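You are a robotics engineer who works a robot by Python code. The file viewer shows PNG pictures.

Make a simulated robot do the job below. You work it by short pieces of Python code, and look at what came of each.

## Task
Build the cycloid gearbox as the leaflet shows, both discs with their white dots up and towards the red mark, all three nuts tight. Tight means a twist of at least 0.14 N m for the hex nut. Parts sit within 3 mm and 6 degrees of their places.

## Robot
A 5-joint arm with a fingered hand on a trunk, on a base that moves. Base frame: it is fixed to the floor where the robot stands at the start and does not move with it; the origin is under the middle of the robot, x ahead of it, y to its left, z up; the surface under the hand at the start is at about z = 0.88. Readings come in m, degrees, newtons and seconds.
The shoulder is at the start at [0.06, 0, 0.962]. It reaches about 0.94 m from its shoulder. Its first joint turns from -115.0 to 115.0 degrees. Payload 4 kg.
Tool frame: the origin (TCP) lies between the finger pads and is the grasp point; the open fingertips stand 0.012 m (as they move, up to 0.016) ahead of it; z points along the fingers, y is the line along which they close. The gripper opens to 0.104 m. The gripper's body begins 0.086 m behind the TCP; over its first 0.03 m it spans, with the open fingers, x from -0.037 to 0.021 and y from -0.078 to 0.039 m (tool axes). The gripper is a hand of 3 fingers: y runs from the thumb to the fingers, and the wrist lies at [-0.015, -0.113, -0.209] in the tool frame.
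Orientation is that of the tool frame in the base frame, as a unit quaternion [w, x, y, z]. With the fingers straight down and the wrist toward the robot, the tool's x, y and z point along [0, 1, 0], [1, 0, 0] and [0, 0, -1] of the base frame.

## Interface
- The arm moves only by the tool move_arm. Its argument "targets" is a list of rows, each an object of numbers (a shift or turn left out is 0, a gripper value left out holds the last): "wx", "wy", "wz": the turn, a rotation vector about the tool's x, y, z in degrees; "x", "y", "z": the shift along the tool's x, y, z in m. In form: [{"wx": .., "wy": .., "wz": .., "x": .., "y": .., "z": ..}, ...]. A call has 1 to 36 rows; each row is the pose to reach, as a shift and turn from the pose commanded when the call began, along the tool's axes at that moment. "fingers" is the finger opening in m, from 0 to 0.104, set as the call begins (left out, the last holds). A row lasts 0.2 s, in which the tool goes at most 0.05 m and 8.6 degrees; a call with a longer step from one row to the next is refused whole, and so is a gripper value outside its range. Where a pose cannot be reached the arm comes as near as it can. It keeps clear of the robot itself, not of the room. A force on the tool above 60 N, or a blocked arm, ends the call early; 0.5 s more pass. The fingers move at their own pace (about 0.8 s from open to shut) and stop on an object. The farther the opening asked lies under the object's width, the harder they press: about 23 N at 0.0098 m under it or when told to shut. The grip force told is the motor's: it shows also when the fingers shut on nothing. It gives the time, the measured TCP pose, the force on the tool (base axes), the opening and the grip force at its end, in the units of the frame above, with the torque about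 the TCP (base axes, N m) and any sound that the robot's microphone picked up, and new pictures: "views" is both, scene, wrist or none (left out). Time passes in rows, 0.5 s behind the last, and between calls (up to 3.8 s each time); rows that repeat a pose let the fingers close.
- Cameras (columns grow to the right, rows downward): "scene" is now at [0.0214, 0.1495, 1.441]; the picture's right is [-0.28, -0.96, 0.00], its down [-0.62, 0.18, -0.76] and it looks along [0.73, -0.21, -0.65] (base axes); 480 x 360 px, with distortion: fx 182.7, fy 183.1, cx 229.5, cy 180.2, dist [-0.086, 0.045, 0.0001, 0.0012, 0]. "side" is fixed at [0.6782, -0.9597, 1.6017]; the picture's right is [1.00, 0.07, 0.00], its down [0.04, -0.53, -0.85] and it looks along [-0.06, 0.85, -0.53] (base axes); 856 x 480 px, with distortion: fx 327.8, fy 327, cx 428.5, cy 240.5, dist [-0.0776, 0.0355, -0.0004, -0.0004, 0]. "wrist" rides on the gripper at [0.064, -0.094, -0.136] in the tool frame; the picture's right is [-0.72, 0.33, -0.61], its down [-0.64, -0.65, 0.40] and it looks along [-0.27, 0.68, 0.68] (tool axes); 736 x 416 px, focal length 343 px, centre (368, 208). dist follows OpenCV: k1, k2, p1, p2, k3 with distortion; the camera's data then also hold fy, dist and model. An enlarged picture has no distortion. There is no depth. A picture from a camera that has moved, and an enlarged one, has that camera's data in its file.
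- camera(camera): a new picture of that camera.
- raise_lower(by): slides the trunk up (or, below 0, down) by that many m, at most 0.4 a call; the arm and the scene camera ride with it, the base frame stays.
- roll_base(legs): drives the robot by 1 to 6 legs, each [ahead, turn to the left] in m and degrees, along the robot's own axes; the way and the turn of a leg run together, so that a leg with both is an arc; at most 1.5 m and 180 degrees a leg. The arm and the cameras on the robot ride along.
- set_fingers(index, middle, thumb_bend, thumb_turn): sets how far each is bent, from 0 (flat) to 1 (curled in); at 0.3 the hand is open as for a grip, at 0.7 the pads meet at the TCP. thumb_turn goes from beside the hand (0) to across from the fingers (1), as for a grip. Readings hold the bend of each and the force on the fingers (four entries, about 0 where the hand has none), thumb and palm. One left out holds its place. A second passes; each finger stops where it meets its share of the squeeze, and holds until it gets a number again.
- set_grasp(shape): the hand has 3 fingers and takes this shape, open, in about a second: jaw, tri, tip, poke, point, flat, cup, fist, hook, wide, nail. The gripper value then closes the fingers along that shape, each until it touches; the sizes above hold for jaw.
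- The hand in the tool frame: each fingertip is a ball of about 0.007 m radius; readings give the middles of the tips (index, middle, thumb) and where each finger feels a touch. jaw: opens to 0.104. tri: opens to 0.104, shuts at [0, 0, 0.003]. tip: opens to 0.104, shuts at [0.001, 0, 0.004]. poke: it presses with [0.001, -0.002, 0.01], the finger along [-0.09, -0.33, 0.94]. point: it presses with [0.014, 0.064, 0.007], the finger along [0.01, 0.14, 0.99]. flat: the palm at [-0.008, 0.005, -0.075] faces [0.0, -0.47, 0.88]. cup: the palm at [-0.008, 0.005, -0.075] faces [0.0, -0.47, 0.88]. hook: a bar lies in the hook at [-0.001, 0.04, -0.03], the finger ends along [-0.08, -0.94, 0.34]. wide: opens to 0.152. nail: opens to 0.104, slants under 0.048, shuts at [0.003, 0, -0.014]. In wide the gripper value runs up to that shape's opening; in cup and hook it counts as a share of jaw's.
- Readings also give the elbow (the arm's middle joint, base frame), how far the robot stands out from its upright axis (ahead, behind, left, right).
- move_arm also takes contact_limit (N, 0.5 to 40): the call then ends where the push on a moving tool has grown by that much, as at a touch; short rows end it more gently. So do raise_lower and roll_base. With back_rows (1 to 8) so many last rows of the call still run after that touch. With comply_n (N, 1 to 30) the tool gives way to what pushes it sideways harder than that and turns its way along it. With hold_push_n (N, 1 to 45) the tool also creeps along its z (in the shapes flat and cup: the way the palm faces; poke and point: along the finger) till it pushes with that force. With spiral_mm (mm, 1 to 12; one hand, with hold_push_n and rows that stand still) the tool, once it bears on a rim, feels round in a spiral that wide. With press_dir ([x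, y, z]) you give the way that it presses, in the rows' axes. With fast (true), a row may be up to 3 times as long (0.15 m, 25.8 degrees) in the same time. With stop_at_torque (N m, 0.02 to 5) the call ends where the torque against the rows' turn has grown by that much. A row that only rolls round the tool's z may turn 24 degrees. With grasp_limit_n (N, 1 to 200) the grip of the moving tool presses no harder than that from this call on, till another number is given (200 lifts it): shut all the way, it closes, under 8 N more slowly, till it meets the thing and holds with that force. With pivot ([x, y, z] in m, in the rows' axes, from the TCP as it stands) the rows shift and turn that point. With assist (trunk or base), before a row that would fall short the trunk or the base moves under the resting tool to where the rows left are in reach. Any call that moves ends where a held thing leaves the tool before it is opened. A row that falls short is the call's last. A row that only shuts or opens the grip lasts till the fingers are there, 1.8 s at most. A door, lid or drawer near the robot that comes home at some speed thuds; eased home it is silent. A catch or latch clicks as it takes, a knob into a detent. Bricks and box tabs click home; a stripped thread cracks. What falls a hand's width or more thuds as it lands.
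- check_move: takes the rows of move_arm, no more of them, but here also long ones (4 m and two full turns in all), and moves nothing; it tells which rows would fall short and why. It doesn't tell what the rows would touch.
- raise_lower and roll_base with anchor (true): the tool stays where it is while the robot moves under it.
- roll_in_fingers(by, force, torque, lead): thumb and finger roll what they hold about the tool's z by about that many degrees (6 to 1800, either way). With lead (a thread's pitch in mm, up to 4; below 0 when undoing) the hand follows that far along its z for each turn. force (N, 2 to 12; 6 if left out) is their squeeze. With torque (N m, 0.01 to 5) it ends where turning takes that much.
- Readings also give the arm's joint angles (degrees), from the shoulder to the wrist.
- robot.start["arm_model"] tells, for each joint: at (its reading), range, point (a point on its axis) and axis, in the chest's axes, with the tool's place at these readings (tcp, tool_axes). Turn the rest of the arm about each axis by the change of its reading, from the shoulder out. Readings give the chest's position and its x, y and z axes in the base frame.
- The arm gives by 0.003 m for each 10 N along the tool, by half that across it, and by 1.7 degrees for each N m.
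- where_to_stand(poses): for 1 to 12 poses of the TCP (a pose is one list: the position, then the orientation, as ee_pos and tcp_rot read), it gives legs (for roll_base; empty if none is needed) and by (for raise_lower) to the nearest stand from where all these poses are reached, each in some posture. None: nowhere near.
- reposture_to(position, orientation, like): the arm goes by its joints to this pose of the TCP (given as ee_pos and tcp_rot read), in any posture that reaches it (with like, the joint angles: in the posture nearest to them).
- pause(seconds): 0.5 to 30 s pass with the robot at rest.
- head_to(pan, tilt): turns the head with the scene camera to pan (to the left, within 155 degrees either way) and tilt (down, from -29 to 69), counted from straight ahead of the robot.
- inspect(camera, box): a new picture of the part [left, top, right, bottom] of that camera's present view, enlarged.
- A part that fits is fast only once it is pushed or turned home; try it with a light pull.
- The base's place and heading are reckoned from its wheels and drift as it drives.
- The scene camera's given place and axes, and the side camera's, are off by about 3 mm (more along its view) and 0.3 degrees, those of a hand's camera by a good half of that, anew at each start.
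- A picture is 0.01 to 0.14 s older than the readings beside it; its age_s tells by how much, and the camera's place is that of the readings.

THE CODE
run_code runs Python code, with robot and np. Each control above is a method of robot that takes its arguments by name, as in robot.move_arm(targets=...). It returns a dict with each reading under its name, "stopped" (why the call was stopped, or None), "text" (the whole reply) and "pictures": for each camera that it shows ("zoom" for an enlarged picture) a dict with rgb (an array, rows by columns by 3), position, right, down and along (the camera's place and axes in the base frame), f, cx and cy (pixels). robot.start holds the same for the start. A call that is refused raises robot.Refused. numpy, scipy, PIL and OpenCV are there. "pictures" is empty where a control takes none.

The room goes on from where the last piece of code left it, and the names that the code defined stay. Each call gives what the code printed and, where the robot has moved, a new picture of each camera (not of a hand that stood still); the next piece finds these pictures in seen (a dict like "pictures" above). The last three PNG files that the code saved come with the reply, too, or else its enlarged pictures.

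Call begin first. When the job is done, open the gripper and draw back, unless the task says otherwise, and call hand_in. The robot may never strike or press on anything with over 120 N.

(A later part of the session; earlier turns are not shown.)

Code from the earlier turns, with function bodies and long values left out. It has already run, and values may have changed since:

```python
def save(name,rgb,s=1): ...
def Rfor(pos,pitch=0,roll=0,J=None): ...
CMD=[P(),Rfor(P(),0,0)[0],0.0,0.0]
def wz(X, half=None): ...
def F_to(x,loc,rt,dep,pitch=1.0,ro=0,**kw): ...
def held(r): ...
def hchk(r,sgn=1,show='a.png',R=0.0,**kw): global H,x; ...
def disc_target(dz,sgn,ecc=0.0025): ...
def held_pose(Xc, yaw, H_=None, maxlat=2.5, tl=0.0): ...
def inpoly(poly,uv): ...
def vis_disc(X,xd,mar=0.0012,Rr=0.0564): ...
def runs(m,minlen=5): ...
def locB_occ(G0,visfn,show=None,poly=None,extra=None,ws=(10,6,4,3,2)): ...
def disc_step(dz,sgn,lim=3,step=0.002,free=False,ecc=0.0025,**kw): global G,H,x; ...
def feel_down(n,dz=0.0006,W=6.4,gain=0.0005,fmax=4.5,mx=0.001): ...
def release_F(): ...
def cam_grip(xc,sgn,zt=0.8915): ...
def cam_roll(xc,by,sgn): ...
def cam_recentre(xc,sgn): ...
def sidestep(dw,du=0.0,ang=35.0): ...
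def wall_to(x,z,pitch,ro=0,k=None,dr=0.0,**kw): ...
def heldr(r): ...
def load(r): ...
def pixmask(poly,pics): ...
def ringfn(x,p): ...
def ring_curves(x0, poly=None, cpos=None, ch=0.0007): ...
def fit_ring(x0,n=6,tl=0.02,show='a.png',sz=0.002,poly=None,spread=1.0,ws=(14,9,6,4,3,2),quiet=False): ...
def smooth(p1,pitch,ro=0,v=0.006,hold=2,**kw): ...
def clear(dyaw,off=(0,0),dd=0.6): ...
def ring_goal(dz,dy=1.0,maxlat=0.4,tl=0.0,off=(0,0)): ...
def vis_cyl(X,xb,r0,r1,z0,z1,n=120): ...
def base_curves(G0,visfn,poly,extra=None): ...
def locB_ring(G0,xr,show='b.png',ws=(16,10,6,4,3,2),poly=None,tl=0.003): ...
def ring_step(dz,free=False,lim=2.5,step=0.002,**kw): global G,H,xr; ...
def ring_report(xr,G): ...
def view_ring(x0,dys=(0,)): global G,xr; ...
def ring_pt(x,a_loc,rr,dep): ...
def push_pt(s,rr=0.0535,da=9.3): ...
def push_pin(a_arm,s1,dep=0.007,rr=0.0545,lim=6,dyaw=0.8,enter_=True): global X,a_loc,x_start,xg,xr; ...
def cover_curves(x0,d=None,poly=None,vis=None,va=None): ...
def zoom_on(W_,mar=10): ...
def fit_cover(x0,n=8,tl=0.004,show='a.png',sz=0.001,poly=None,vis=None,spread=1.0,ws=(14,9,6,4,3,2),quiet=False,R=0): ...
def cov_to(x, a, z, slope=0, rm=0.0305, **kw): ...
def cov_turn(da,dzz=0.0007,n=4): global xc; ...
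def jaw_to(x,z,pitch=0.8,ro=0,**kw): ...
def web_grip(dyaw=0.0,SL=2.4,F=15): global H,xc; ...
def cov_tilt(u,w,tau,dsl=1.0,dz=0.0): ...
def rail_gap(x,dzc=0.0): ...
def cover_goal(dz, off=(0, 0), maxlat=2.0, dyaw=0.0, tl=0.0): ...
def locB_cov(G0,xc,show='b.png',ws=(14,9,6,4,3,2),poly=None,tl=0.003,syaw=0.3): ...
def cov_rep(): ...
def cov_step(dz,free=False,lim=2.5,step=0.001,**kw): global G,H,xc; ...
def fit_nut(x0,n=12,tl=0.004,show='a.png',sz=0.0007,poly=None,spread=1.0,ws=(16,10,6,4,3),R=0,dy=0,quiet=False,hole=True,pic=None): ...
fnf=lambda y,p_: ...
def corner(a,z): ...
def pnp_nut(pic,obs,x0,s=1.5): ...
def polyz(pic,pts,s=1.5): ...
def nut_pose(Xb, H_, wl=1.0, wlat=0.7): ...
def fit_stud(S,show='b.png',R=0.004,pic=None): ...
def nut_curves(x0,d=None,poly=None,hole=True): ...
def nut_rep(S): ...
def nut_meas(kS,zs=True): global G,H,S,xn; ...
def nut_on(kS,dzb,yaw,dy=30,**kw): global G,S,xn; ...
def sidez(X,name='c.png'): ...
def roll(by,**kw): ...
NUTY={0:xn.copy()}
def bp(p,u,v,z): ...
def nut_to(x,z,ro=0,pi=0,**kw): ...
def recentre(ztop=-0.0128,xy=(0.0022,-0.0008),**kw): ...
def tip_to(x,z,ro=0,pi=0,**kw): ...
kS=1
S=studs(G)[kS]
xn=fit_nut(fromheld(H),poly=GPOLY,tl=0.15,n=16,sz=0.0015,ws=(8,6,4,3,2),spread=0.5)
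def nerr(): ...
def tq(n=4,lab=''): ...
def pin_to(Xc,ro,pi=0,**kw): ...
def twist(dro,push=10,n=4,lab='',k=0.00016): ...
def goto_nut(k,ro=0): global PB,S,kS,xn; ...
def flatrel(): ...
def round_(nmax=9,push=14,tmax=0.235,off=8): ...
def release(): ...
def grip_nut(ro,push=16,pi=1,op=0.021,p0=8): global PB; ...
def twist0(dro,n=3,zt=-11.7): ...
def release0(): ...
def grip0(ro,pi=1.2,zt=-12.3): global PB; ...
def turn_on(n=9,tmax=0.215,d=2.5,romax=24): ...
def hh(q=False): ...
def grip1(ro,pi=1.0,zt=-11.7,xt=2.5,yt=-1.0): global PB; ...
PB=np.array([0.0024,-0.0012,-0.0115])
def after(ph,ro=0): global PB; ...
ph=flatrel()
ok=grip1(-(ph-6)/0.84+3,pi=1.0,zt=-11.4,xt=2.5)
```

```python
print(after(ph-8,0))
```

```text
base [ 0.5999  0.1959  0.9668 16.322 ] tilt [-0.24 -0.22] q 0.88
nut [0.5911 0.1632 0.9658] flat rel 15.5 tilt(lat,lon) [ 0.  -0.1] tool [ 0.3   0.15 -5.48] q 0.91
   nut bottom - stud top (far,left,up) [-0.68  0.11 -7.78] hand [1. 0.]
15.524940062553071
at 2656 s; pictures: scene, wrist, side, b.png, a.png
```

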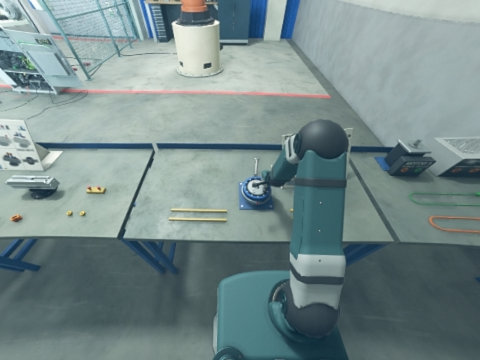

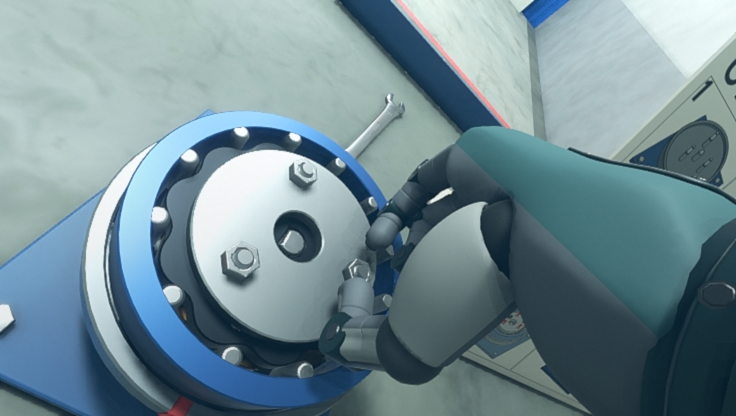

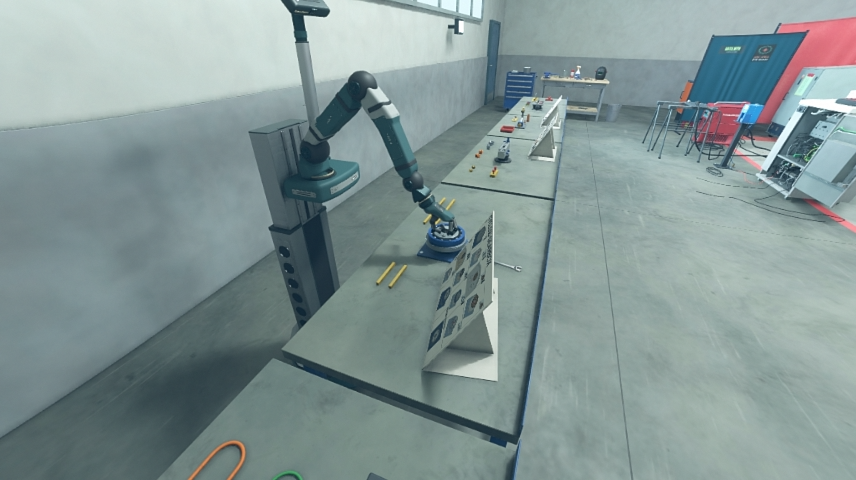

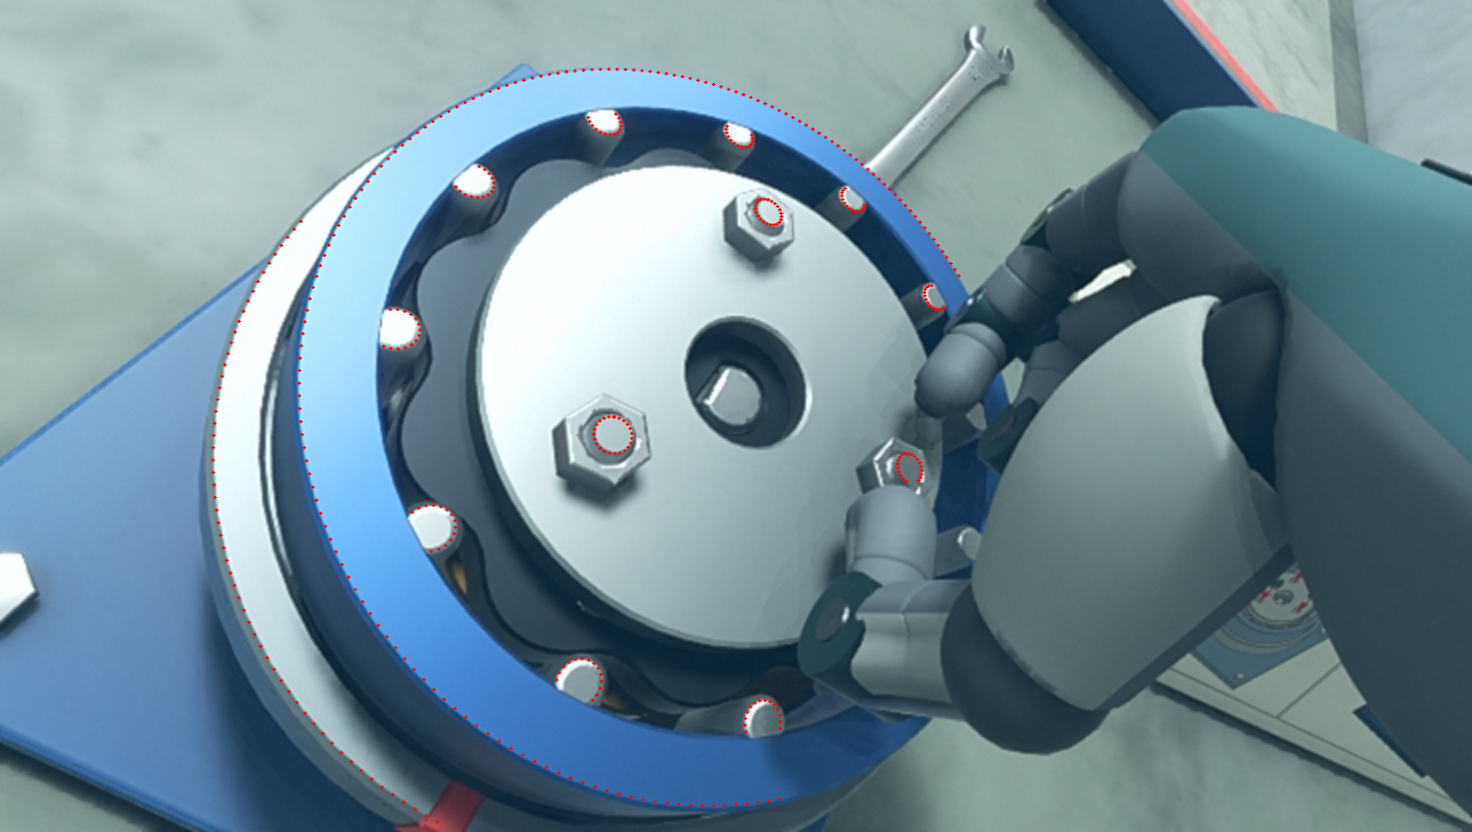

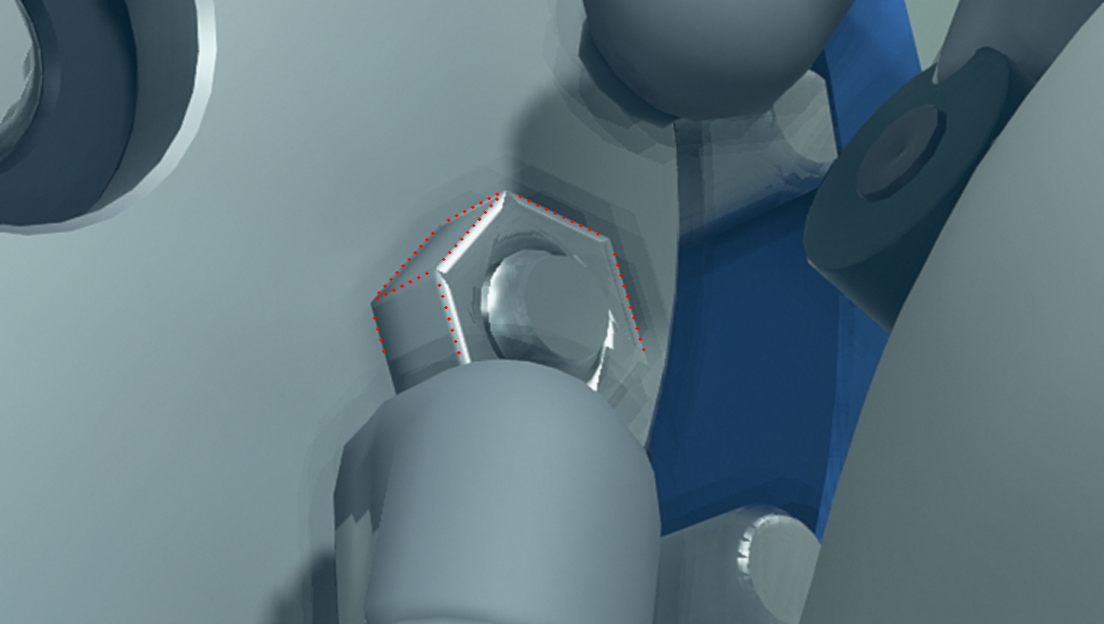

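```python
ph=flatrel();NUTY[kS]=xn.copy()
ok=grip1(-(ph-6)/0.84,pi=1.0,zt=-11.7,xt=2.5)
print(ok)
if ok:
    ts=turn_on(n=12,tmax=0.205,d=2.5);print(np.round(ts,3))
```

```text
base [ 0.6     0.1966  0.9666 16.4731] tilt [-0.28 -0.37] q 0.90
nut [0.5911 0.1639 0.9656] flat rel 15.8 tilt(lat,lon) [-0.  -0.1] tool [ 3.64 -1.06 -7.64] q 0.93
   nut bottom - stud top (far,left,up) [-0.65  0.07 -7.81] hand [  1.  -11.3]
  err [ 0.05  0.64 -4.26]
base [ 0.5998  0.1969  0.9666 16.5535] tilt [-0.28 -0.37] q 0.89
nut [0.5911 0.1642 0.9655] flat rel 15.8 tilt(lat,lon) [-0.  -0.1] tool [  3.19  -1.09 -10.26] q 0.95
   nut bottom - stud top (far,left,up) [-0.55  0.09 -7.84] hand [  1.  -11.3]
  err [-0.02  0.52 -1.59]
base [ 0.6005  0.1964  0.9666 16.5021] tilt [-0.28 -0.4 ] q 0.86
nut [0.5918 0.1636 0.9656] flat rel 15.7 tilt(lat,lon) [-0.1 -0.1] tool [  2.22  -0.3  -11.3 ] q 0.98
   nut bottom - stud top (far,left,up) [-0.57  0.09 -7.8 ] hand [  1.  -11.3]
  err [ 0.66 -0.4  -0.46]
base [ 0.6     0.1962  0.9666 16.4707] tilt [-0.28 -0.39] q 0.88
nut [0.5912 0.1636 0.9656] flat rel 15.9 tilt(lat,lon) [-0.  -0.1] tool [  2.31  -1.33 -11.6 ] q 0.94
   nut bottom - stud top (far,left,up) [-0.64  0.18 -7.79] hand [  1.  -11.3]
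  err [-0.35 -0.16 -0.19]
set ro -11.3 Tz -0.000 T(far,left) [-0.02  0.04] F(far,left,up) [ 0.1 -0.3 -0.1] z 0.9546 op 0.0219 ff 0.1 0.1 tips [[2.4, 18.0, -13.6], [1.3, -19.5, -15.2]] touch []
   g 4 op 0.0078 F [0.09, -0.75, 1.07] dF 0.5 T [ 0.02 -0.02 -0.02] ff 4.0 3.9 touch [[0.0004, 0.0048, -0.0081], None, [0.002, -0.0086, -0.0112]]
   g 10 op 0.0072 F [-0.6, -2.12, 1.64] dF 1.3 T [0.03 0.   0.01] ff 10.2 11.5 touch [[-0.0002, 0.0042, -0.008], None, [0.0032, -0.0088, -0.0092]]
   g 200 op 0.0054 F [-1.04, -2.76, 2.61] dF 1.3 T [0.08 0.   0.1 ] ff 22.1 23.4 touch [[-0.0011, 0.0052, -0.0076], None, [0.0012, -0.0091, -0.0089]]
base [ 0.5998  0.1952  0.9653 16.3423] tilt [-0.27 -0.3 ] q 0.85
   nut top in tool [ 1.1 -0.8 -9.9]
True
 ro -8.8 Tz 0.144 T(far,left) [0.01 0.  ] F(far,left,up) [-0.9 -0.2  4.8] z 0.9561 op 0.0054 ff 23.1 24.5 tips [[2.7, 10.4, -12.6], [1.4, -13.5, -14.6]] touch [[-1.0, 5.6, -7.0], None, [3.2, -8.6, -8.2]]
 ro -6.3 Tz 0.190 T(far,left) [-0.01  0.01] F(far,left,up) [-0.5 -1.9  5.1] z 0.9552 op 0.0054 ff 23.2 25.2 tips [[2.7, 10.4, -12.6], [1.4, -13.5, -14.6]] touch [[-1.0, 4.5, -7.8], None, [3.6, -7.9, -9.4]]
 ro -3.8 Tz 0.199 T(far,left) [-0.02 -0.04] F(far,left,up) [ 2.  -4.7  2.4] z 0.9554 op 0.005 ff 22.9 22.9 tips [[2.7, 10.4, -12.6], [1.0, -13.2, -14.9]] touch [[-1.2, 4.8, -5.7], None, [3.3, -9.3, -7.9]]
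 ro -1.3 Tz 0.202 T(far,left) [-0.02 -0.02] F(far,left,up) [ 1.1 -2.4  4.5] z 0.9553 op 0.0053 ff 23.2 23.6 tips [[2.7, 10.4, -12.6], [1.0, -13.2, -14.9]] touch [[-0.9, 5.0, -7.0], None, [3.2, -8.0, -8.9]]
 ro 1.2 Tz 0.202 T(far,left) [-0.02 -0.  ] F(far,left,up) [-0.5 -5.   2.8] z 0.9553 op 0.0053 ff 21.1 23.8 tips [[2.7, 10.4, -12.6], [1.1, -13.8, -13.9]] touch [[-1.3, 4.6, -5.9], None, [3.8, -8.6, -8.0]]
 ro 3.7 Tz 0.215 T(far,left) [-0.03  0.01] F(far,left,up) [-0.8 -4.6  4.6] z 0.9553 op 0.0054 ff 22.1 25.2 tips [[2.7, 10.4, -12.6], [1.9, -14.7, -15.1]] touch [[-0.7, 5.3, -8.0], None, [2.8, -9.1, -7.4]]
[0.144 0.19  0.199 0.202 0.202 0.215]
at 2683 s; pictures: scene, wrist, side, b.png, a.png
```

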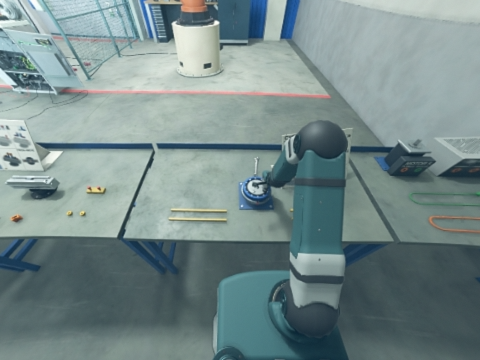

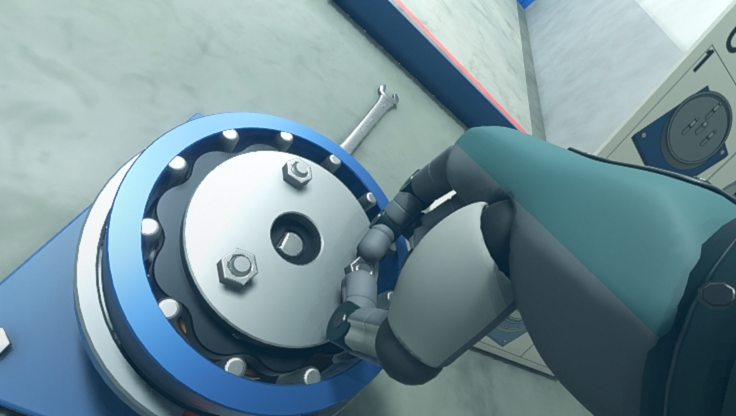

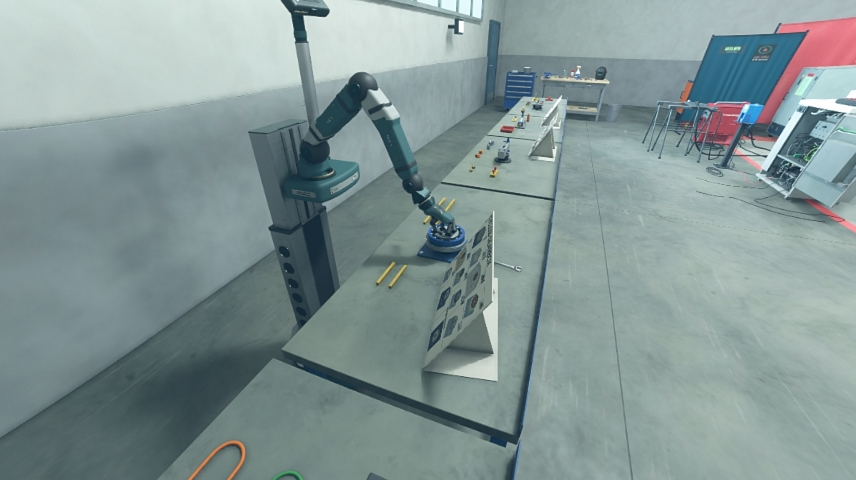

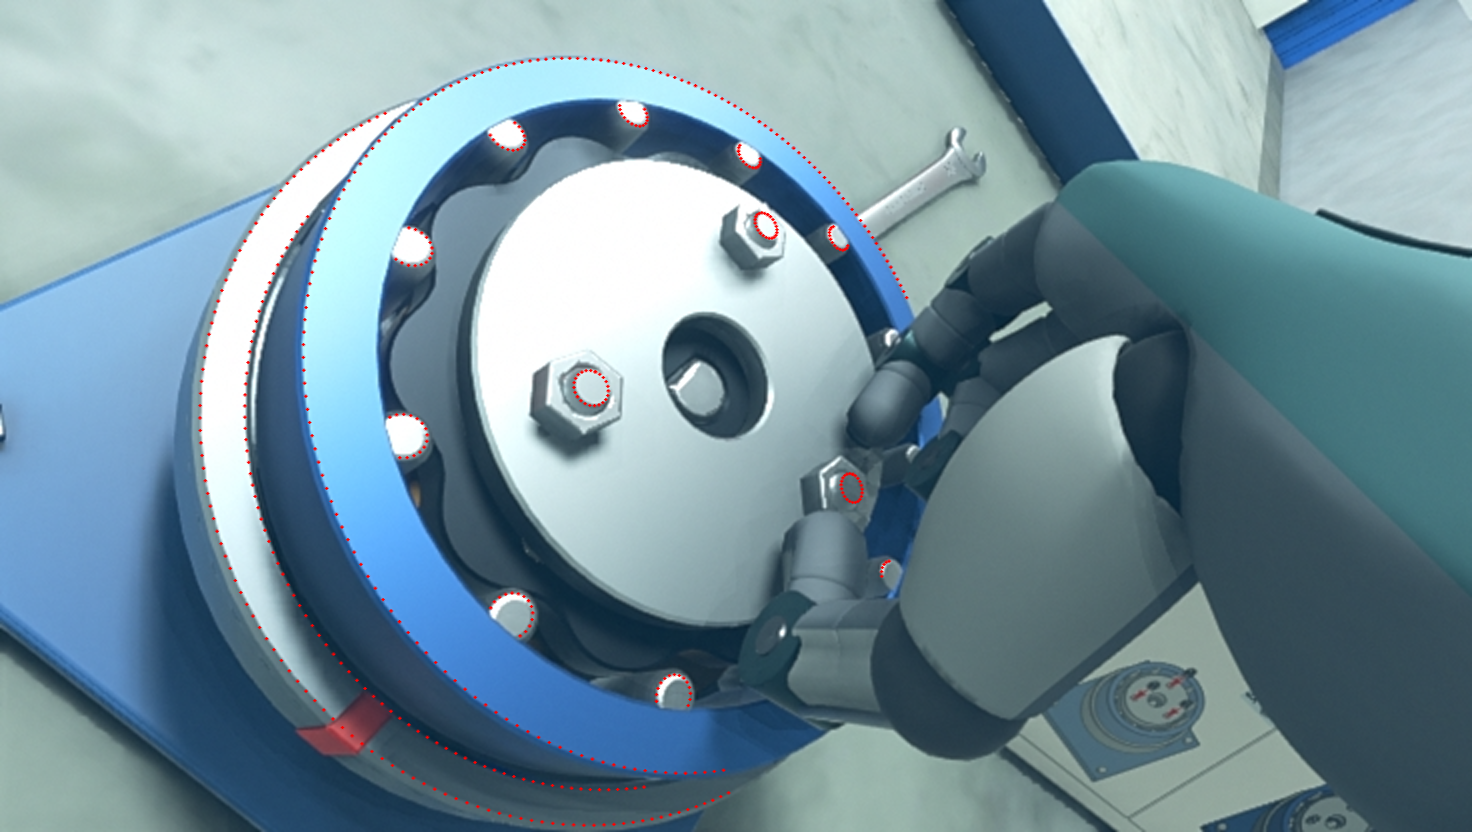

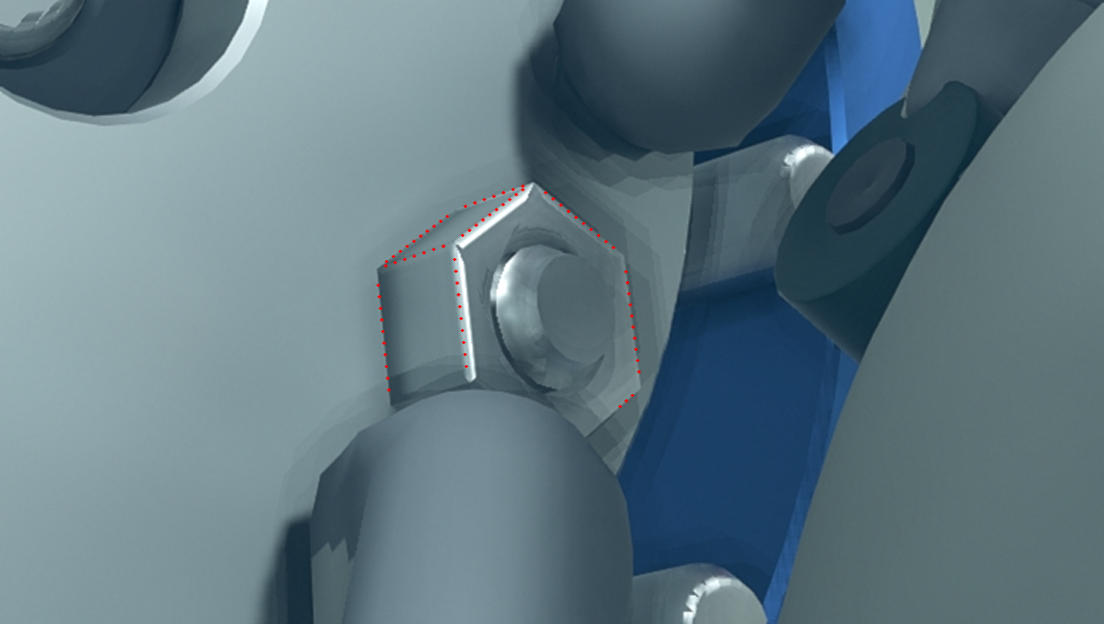

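```python
tq(3,'hold')
print(after(ph-8,0))
```

```text
hold ro 3.7 Tz 0.219 T(far,left) [-0.02  0.01] F(far,left,up) [-1.  -4.3  4.5] z 0.9553 op 0.0054 ff 21.9 25.0 tips [[2.7, 10.4, -12.6], [1.9, -14.7, -15.1]] touch [[-1.1, 5.1, -6.5], None, [3.3, -9.2, -8.4]]
base [ 0.6012  0.1977  0.9673 16.3664] tilt [-0.24 -0.38] q 0.86
nut [0.5923 0.1649 0.9661] flat rel 6.4 tilt(lat,lon) [ 0.  -0.1] tool [ 3.99 -0.63 -5.98] q 0.75
   nut bottom - stud top (far,left,up) [-0.72  0.07 -8.02] hand [1. 0.]
6.3920599531702536
at 2688 s; pictures: scene, wrist, side, b.png, a.png
```

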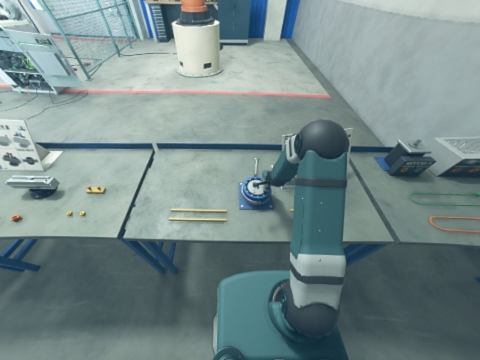

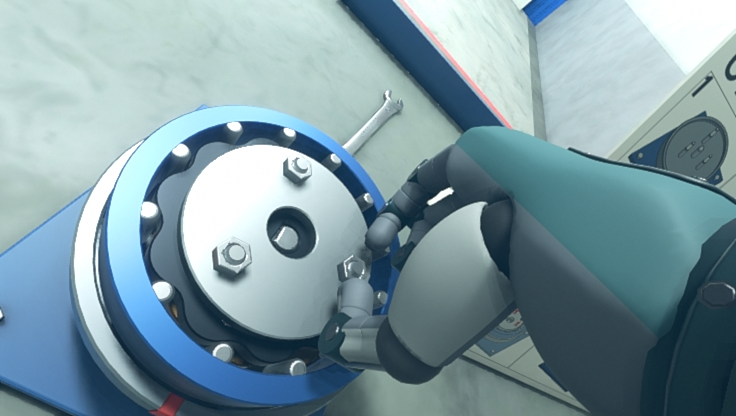

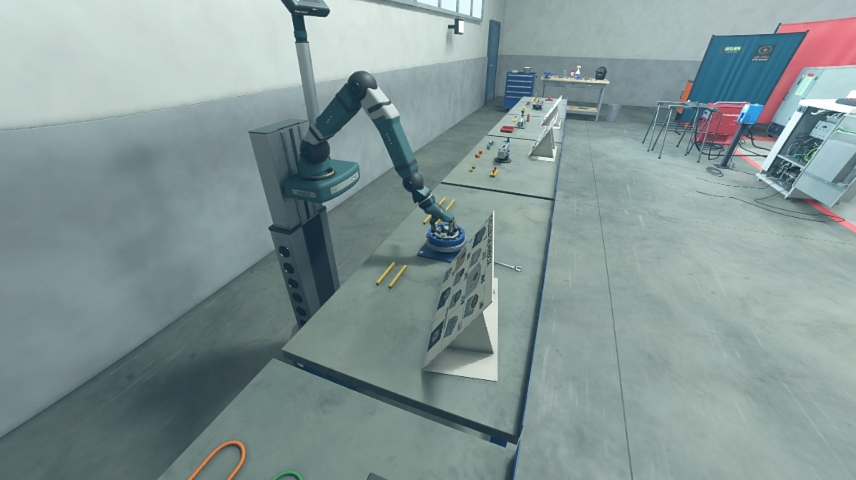

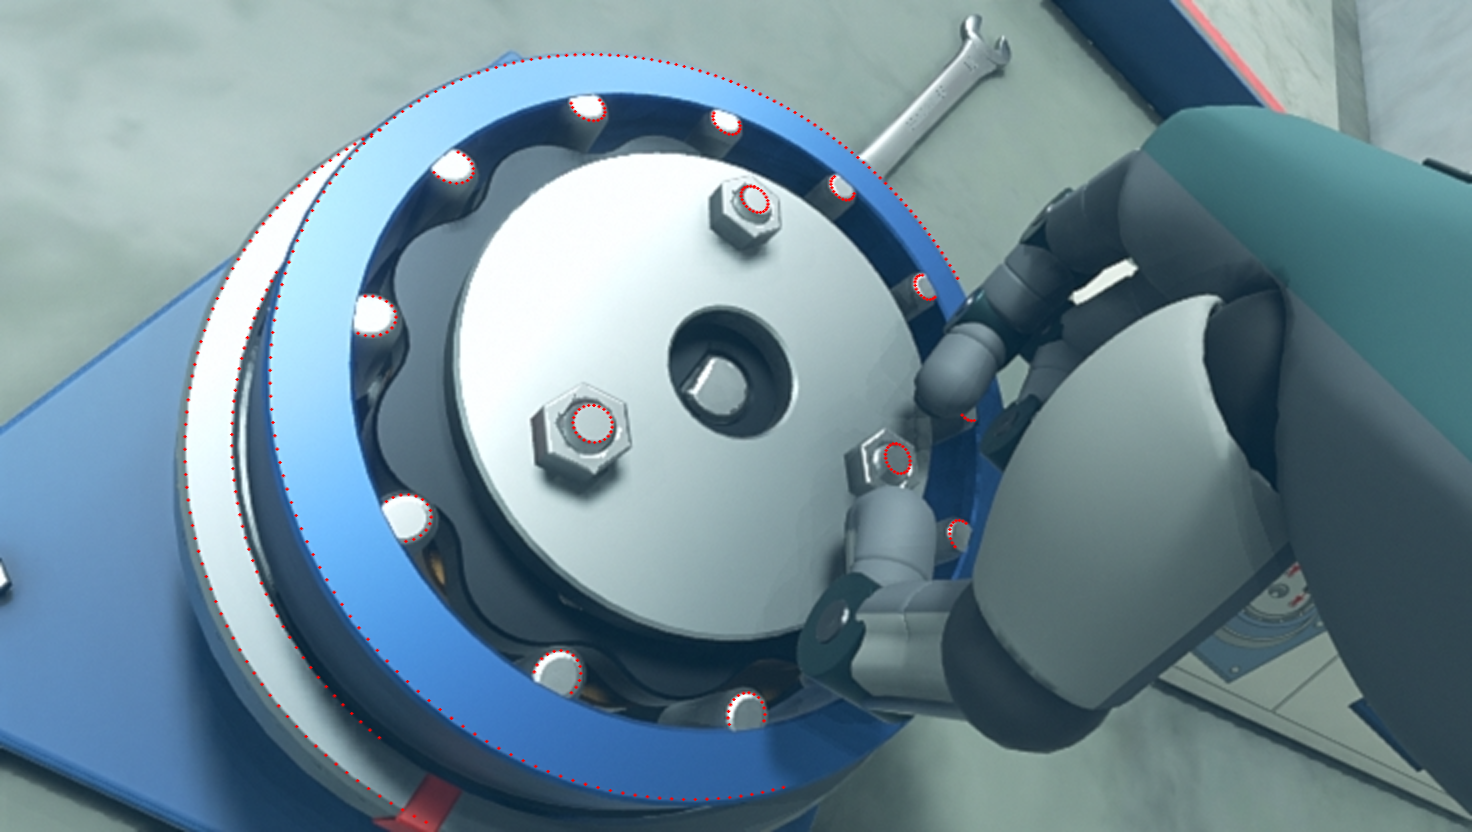

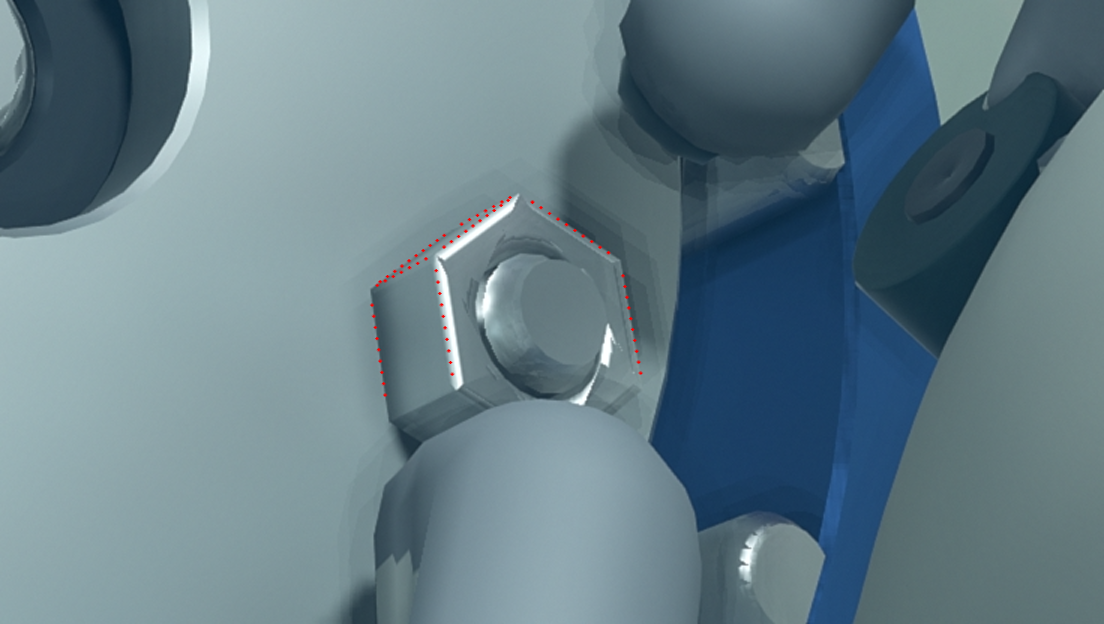

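```python
goto_nut(1,0);print('flatrel',flatrel())
```

```text
base [ 0.6006  0.199   0.9662 16.2381] tilt [-0.12 -0.23] q 0.92
nut [0.5758 0.2229 0.9651] flat rel 5.8 tilt(lat,lon) [ 0.1 -0.1] tool [ 4.66 -2.99 10.79] q 0.87
   nut bottom - stud top (far,left,up) [-0.4   0.24 -7.9 ] hand [ 0.9 -0.1]
base [ 0.6006  0.198   0.9677 16.3521] tilt [-0.2 -0.3] q 0.94
nut [0.5755 0.222  0.9666] flat rel 5.8 tilt(lat,lon) [ 0.  -0.1] tool [ 1.41 -1.42 -4.95] q 0.88
   nut bottom - stud top (far,left,up) [-0.67  0.26 -7.93] hand [1. 0.]
flatrel 5.779338366792452
at 2691 s; pictures: scene, wrist, side, b.png, a.png
```

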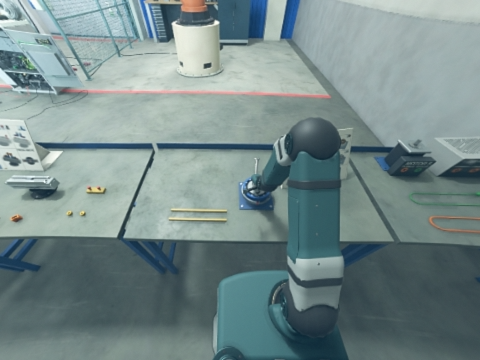

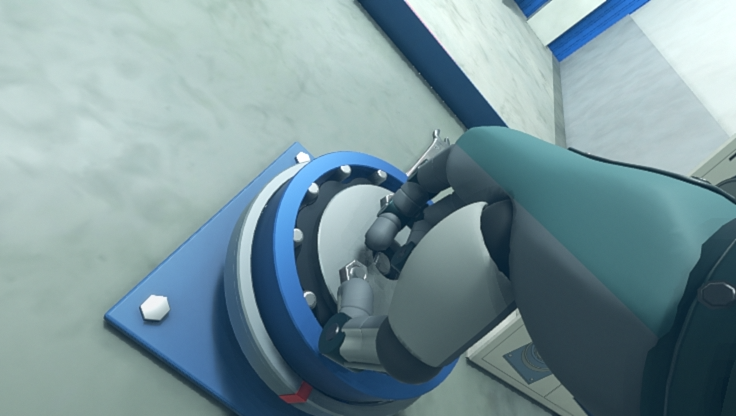

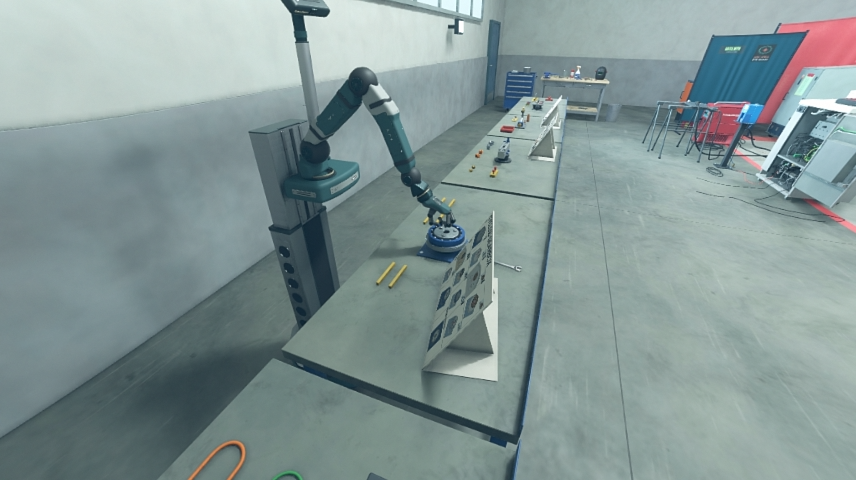

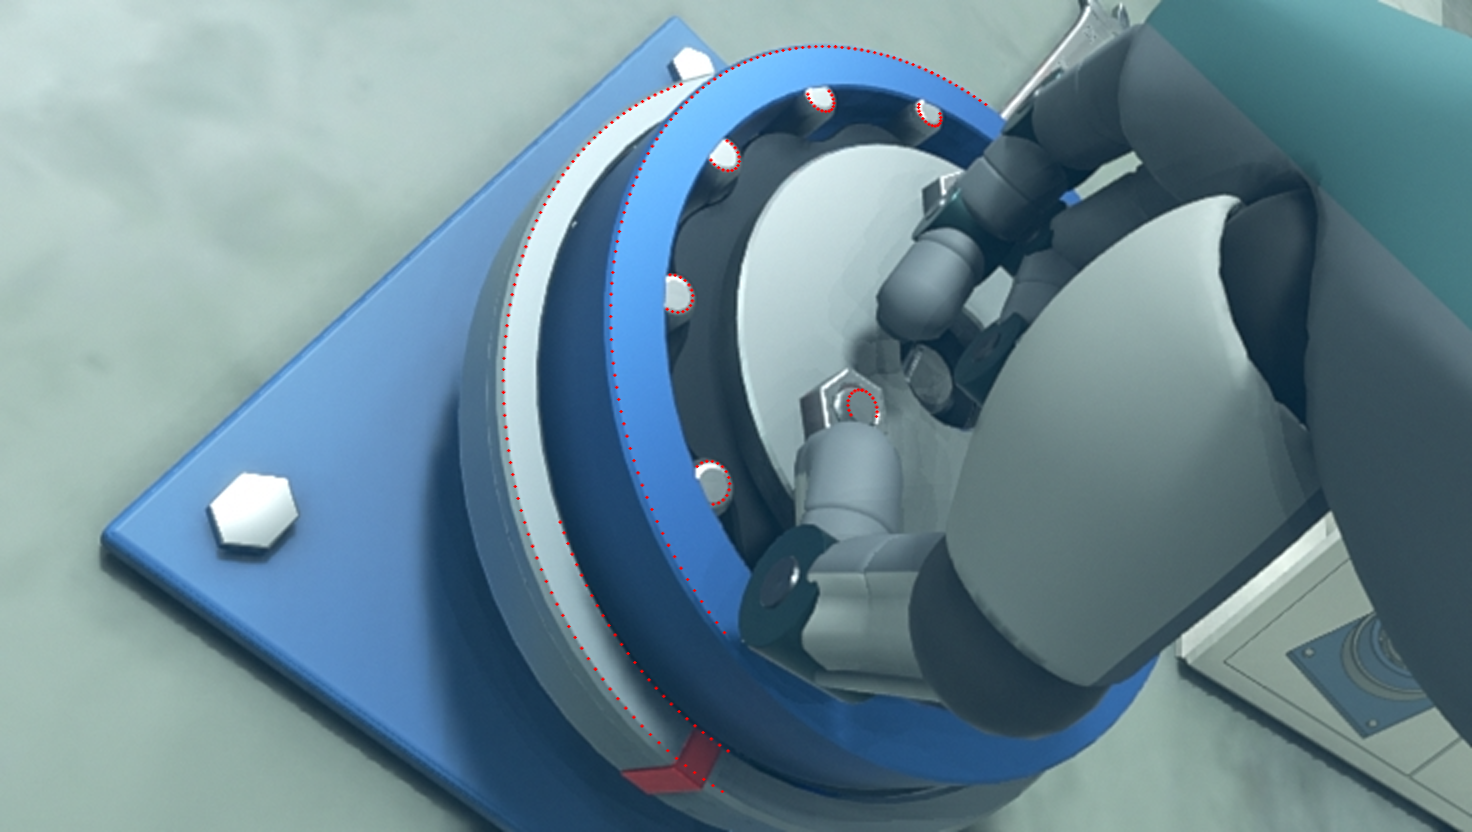

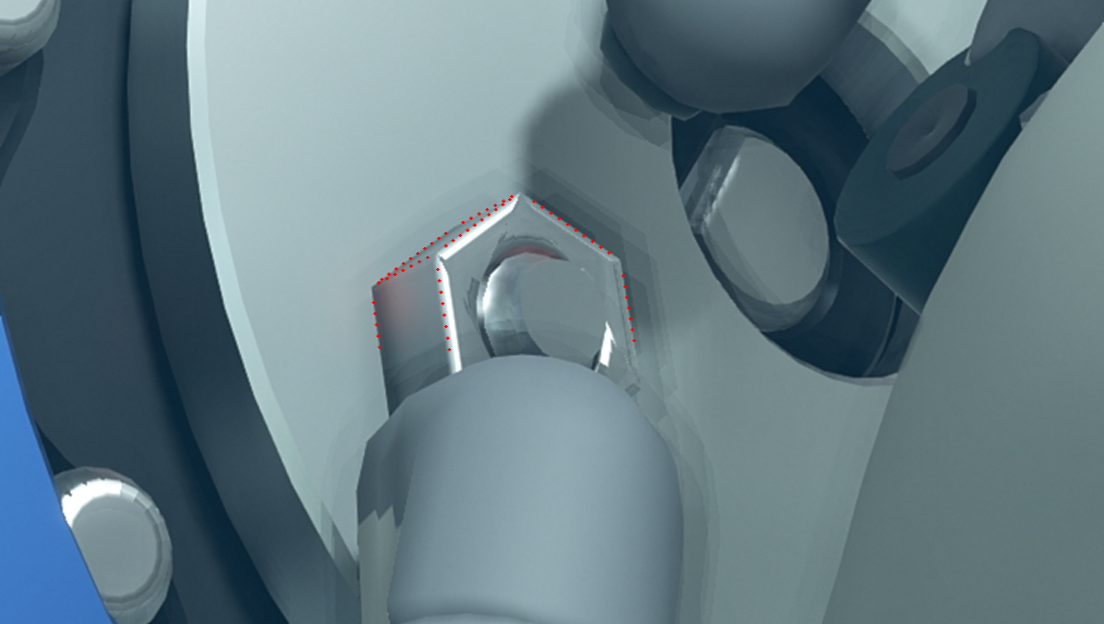

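```python
ph=flatrel()
ok=grip1(-(ph-6)/0.84,pi=1.0,zt=-11.7,xt=2.5)
print(ok)
if ok:
    ts=turn_on(n=10,tmax=0.205,d=2.5);print(np.round(ts,3))
```

```text
base [ 0.5999  0.1968  0.9677 15.9965] tilt [-0.15 -0.28] q 0.95
nut [0.575  0.2208 0.9664] flat rel 5.5 tilt(lat,lon) [ 0.  -0.1] tool [ 1.28 -1.34 -7.5 ] q 0.83
   nut bottom - stud top (far,left,up) [-0.49  0.39 -8.1 ] hand [1.  0.3]
  err [-0.48 -1.14 -4.16]
base [ 0.5996  0.1967  0.9672 15.9324] tilt [-0.15 -0.31] q 0.94
nut [0.5747 0.2209 0.9659] flat rel 5.6 tilt(lat,lon) [ 0.1 -0.1] tool [ 2.07 -1.46 -9.73] q 0.83
   nut bottom - stud top (far,left,up) [-0.5   0.47 -8.06] hand [1.  0.3]
  err [-0.49 -0.33 -1.95]
base [ 0.5999  0.1968  0.9676 15.9243] tilt [-0.14 -0.27] q 0.94
nut [0.575  0.2209 0.9663] flat rel 5.4 tilt(lat,lon) [ 0.1 -0.1] tool [  2.45  -0.87 -11.39] q 0.83
   nut bottom - stud top (far,left,up) [-0.5   0.44 -8.1 ] hand [1.  0.3]
  err [ 0.12 -0.07 -0.26]
set ro 0.3 Tz 0.001 T(far,left) [0.01 0.01] F(far,left,up) [ 0.3  0.  -0.1] z 0.9539 op 0.022 ff 0.0 0.0 tips [[2.9, 17.9, -13.1], [1.7, -18.9, -15.3]] touch []
   g 4 op 0.0088 F [1.28, 0.07, 0.91] dF 1.1 T [-0.02  0.05  0.02] ff 4.8 3.5 touch [[0.0004, 0.005, -0.0093], None, [0.0033, -0.008, -0.0109]]
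   g 10 op 0.0079 F [1.53, -1.17, 1.88] dF 0.9 T [ 0.09  0.   -0.02] ff 9.9 8.8 touch [[0.0003, 0.0047, -0.0079], None, [0.0042, -0.008, -0.0102]]
   g 200 op 0.0069 F [1.39, -0.25, 2.68] dF 2.4 T [ 0.03 -0.01  0.13] ff 24.7 23.5 touch [[-0.0009, 0.0048, -0.0068], None, [0.0018, -0.0084, -0.0105]]
base [ 0.5996  0.1957  0.9669 15.9052] tilt [-0.1  -0.19] q 0.90
   nut top in tool [  0.9  -0.4 -10.8]
True
 ro 2.8 Tz 0.178 T(far,left) [ 0.01 -0.03] F(far,left,up) [3.2 0.4 3. ] z 0.9566 op 0.0068 ff 25.6 23.3 tips [[3.8, 10.3, -12.9], [1.6, -12.7, -15.1]] touch [[-1.6, 5.1, -7.6], None, [1.3, -7.9, -8.6]]
 ro 5.3 Tz 0.185 T(far,left) [0.02 0.02] F(far,left,up) [ 1.1 -1.5  3.2] z 0.9553 op 0.0068 ff 23.4 24.4 tips [[3.8, 10.3, -12.9], [1.6, -12.7, -15.1]] touch [[-1.6, 4.5, -7.4], None, [1.8, -8.0, -9.4]]
 ro 7.8 Tz 0.211 T(far,left) [0.01 0.01] F(far,left,up) [ 1. -3.  3.] z 0.9554 op 0.0068 ff 23.3 24.9 tips [[3.8, 10.3, -12.9], [1.6, -12.7, -15.1]] touch [[-0.9, 5.5, -6.5], None, [2.1, -8.5, -8.6]]
[0.178 0.185 0.211]
at 2709 s; pictures: scene, wrist, side, b.png, a.png
```

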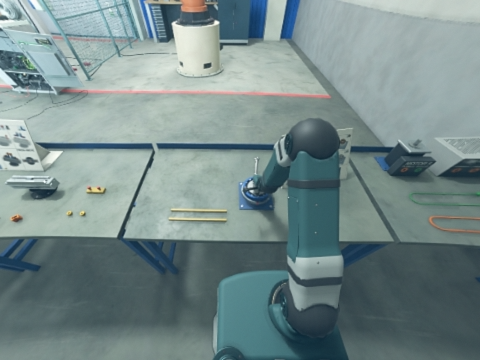

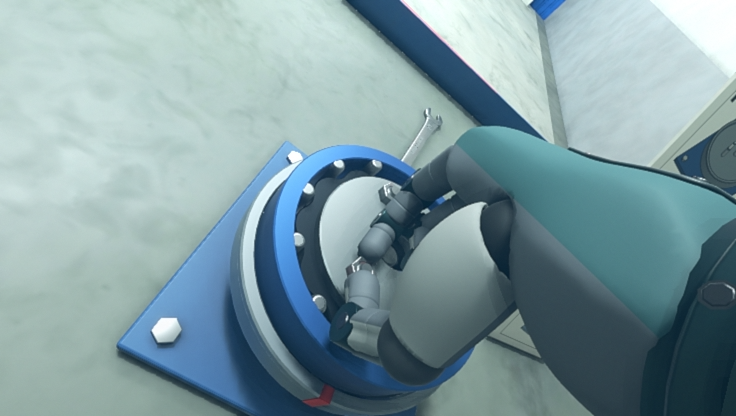

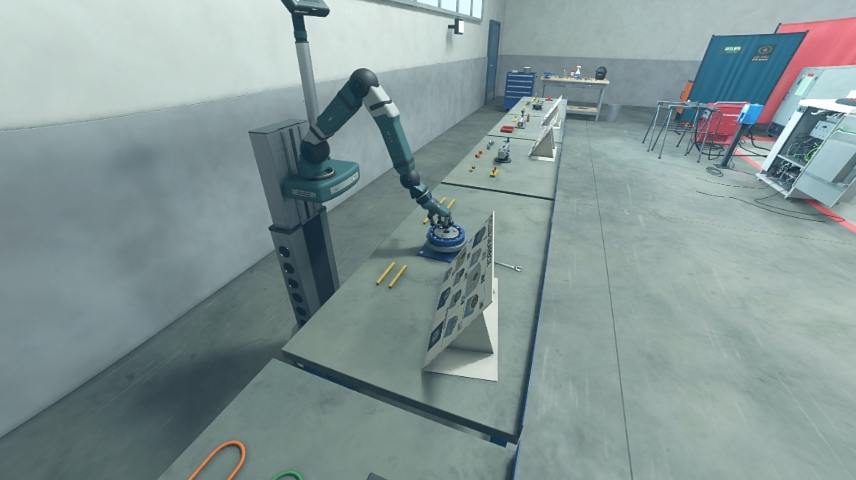

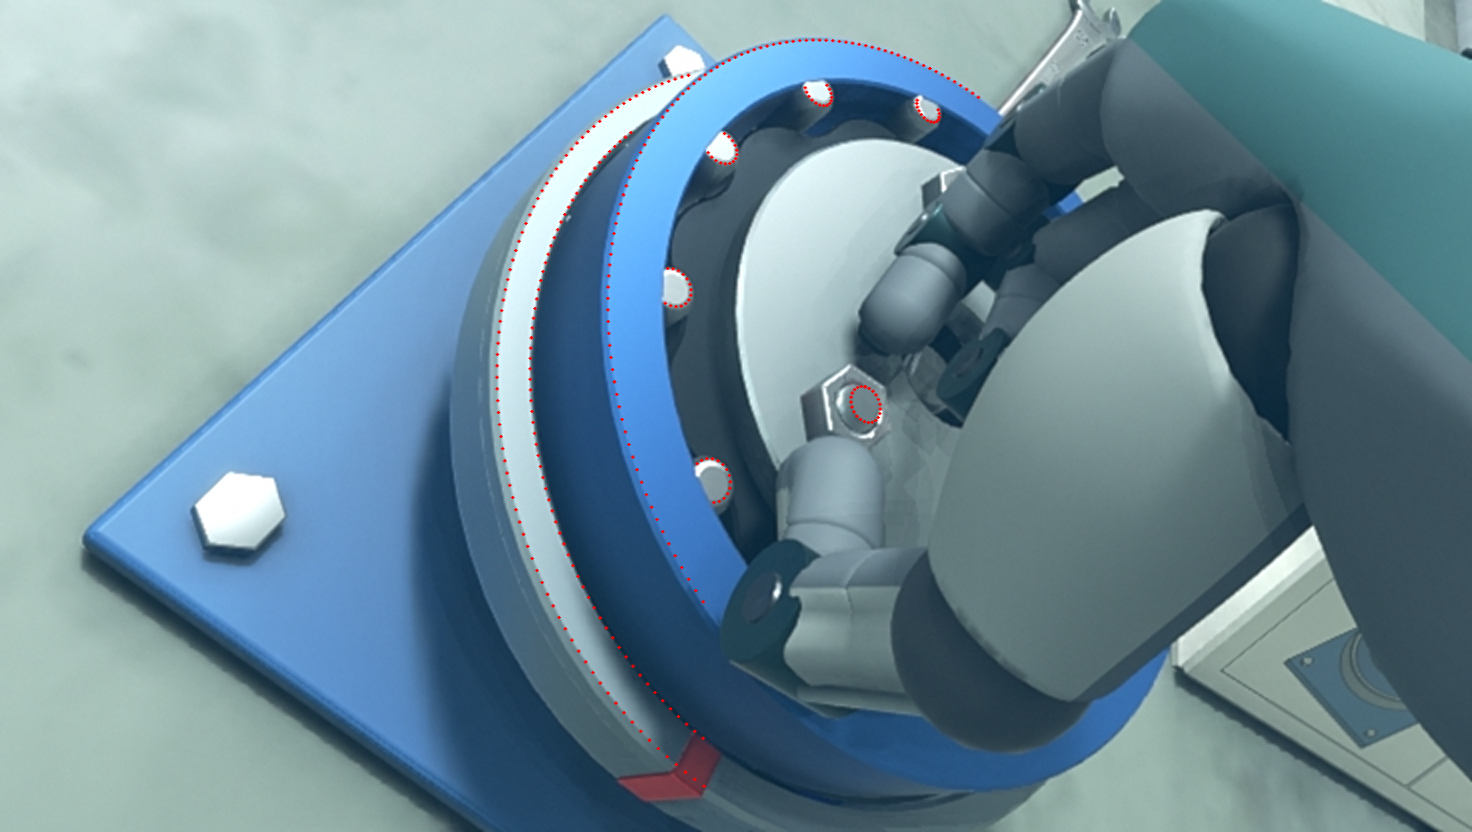

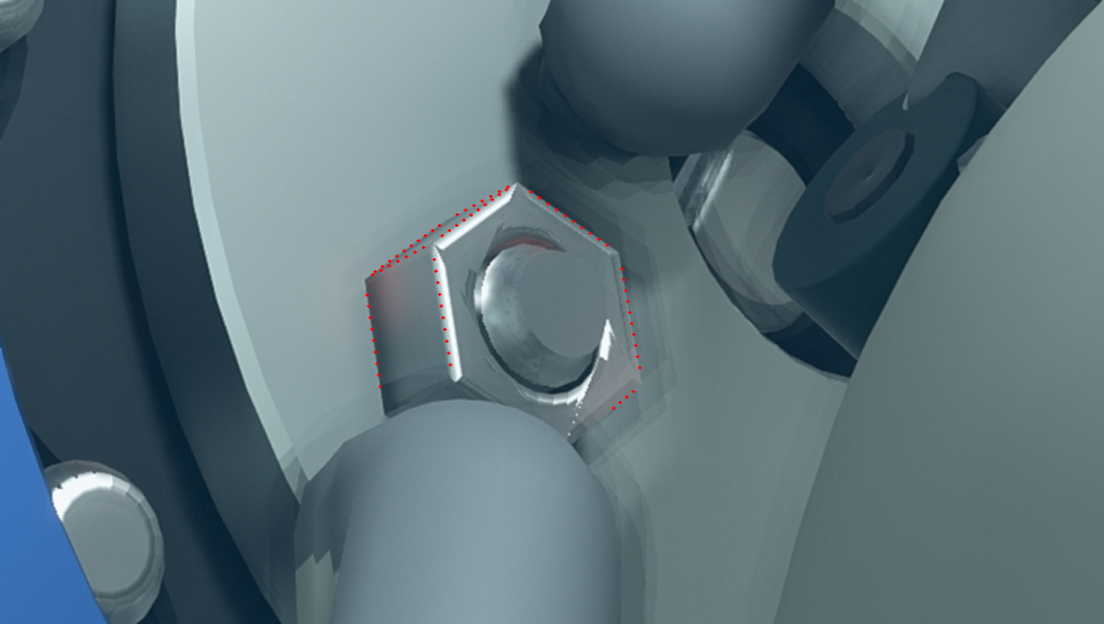

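```python
tq(4,'hold')
print(after(ph-3,0))
```

```text
hold ro 7.8 Tz 0.199 T(far,left) [0.03 0.02] F(far,left,up) [ 0.8 -4.   3.7] z 0.9556 op 0.0067 ff 22.6 25.1 tips [[3.8, 10.3, -12.9], [2.0, -13.0, -14.6]] touch [[-0.8, 4.8, -7.4], None, [3.5, -8.0, -9.5]]
base [ 0.5988  0.1975  0.9658 15.9936] tilt [-0.09 -0.28] q 0.98
nut [0.574  0.2216 0.9645] flat rel 1.2 tilt(lat,lon) [ 0. -0.] tool [ 2.95 -2.4  -3.69] q 0.73
   nut bottom - stud top (far,left,up) [-0.39  0.47 -8.07] hand [1. 0.]
1.2169424895070549
at 2714 s; pictures: scene, wrist, side, b.png, a.png
```

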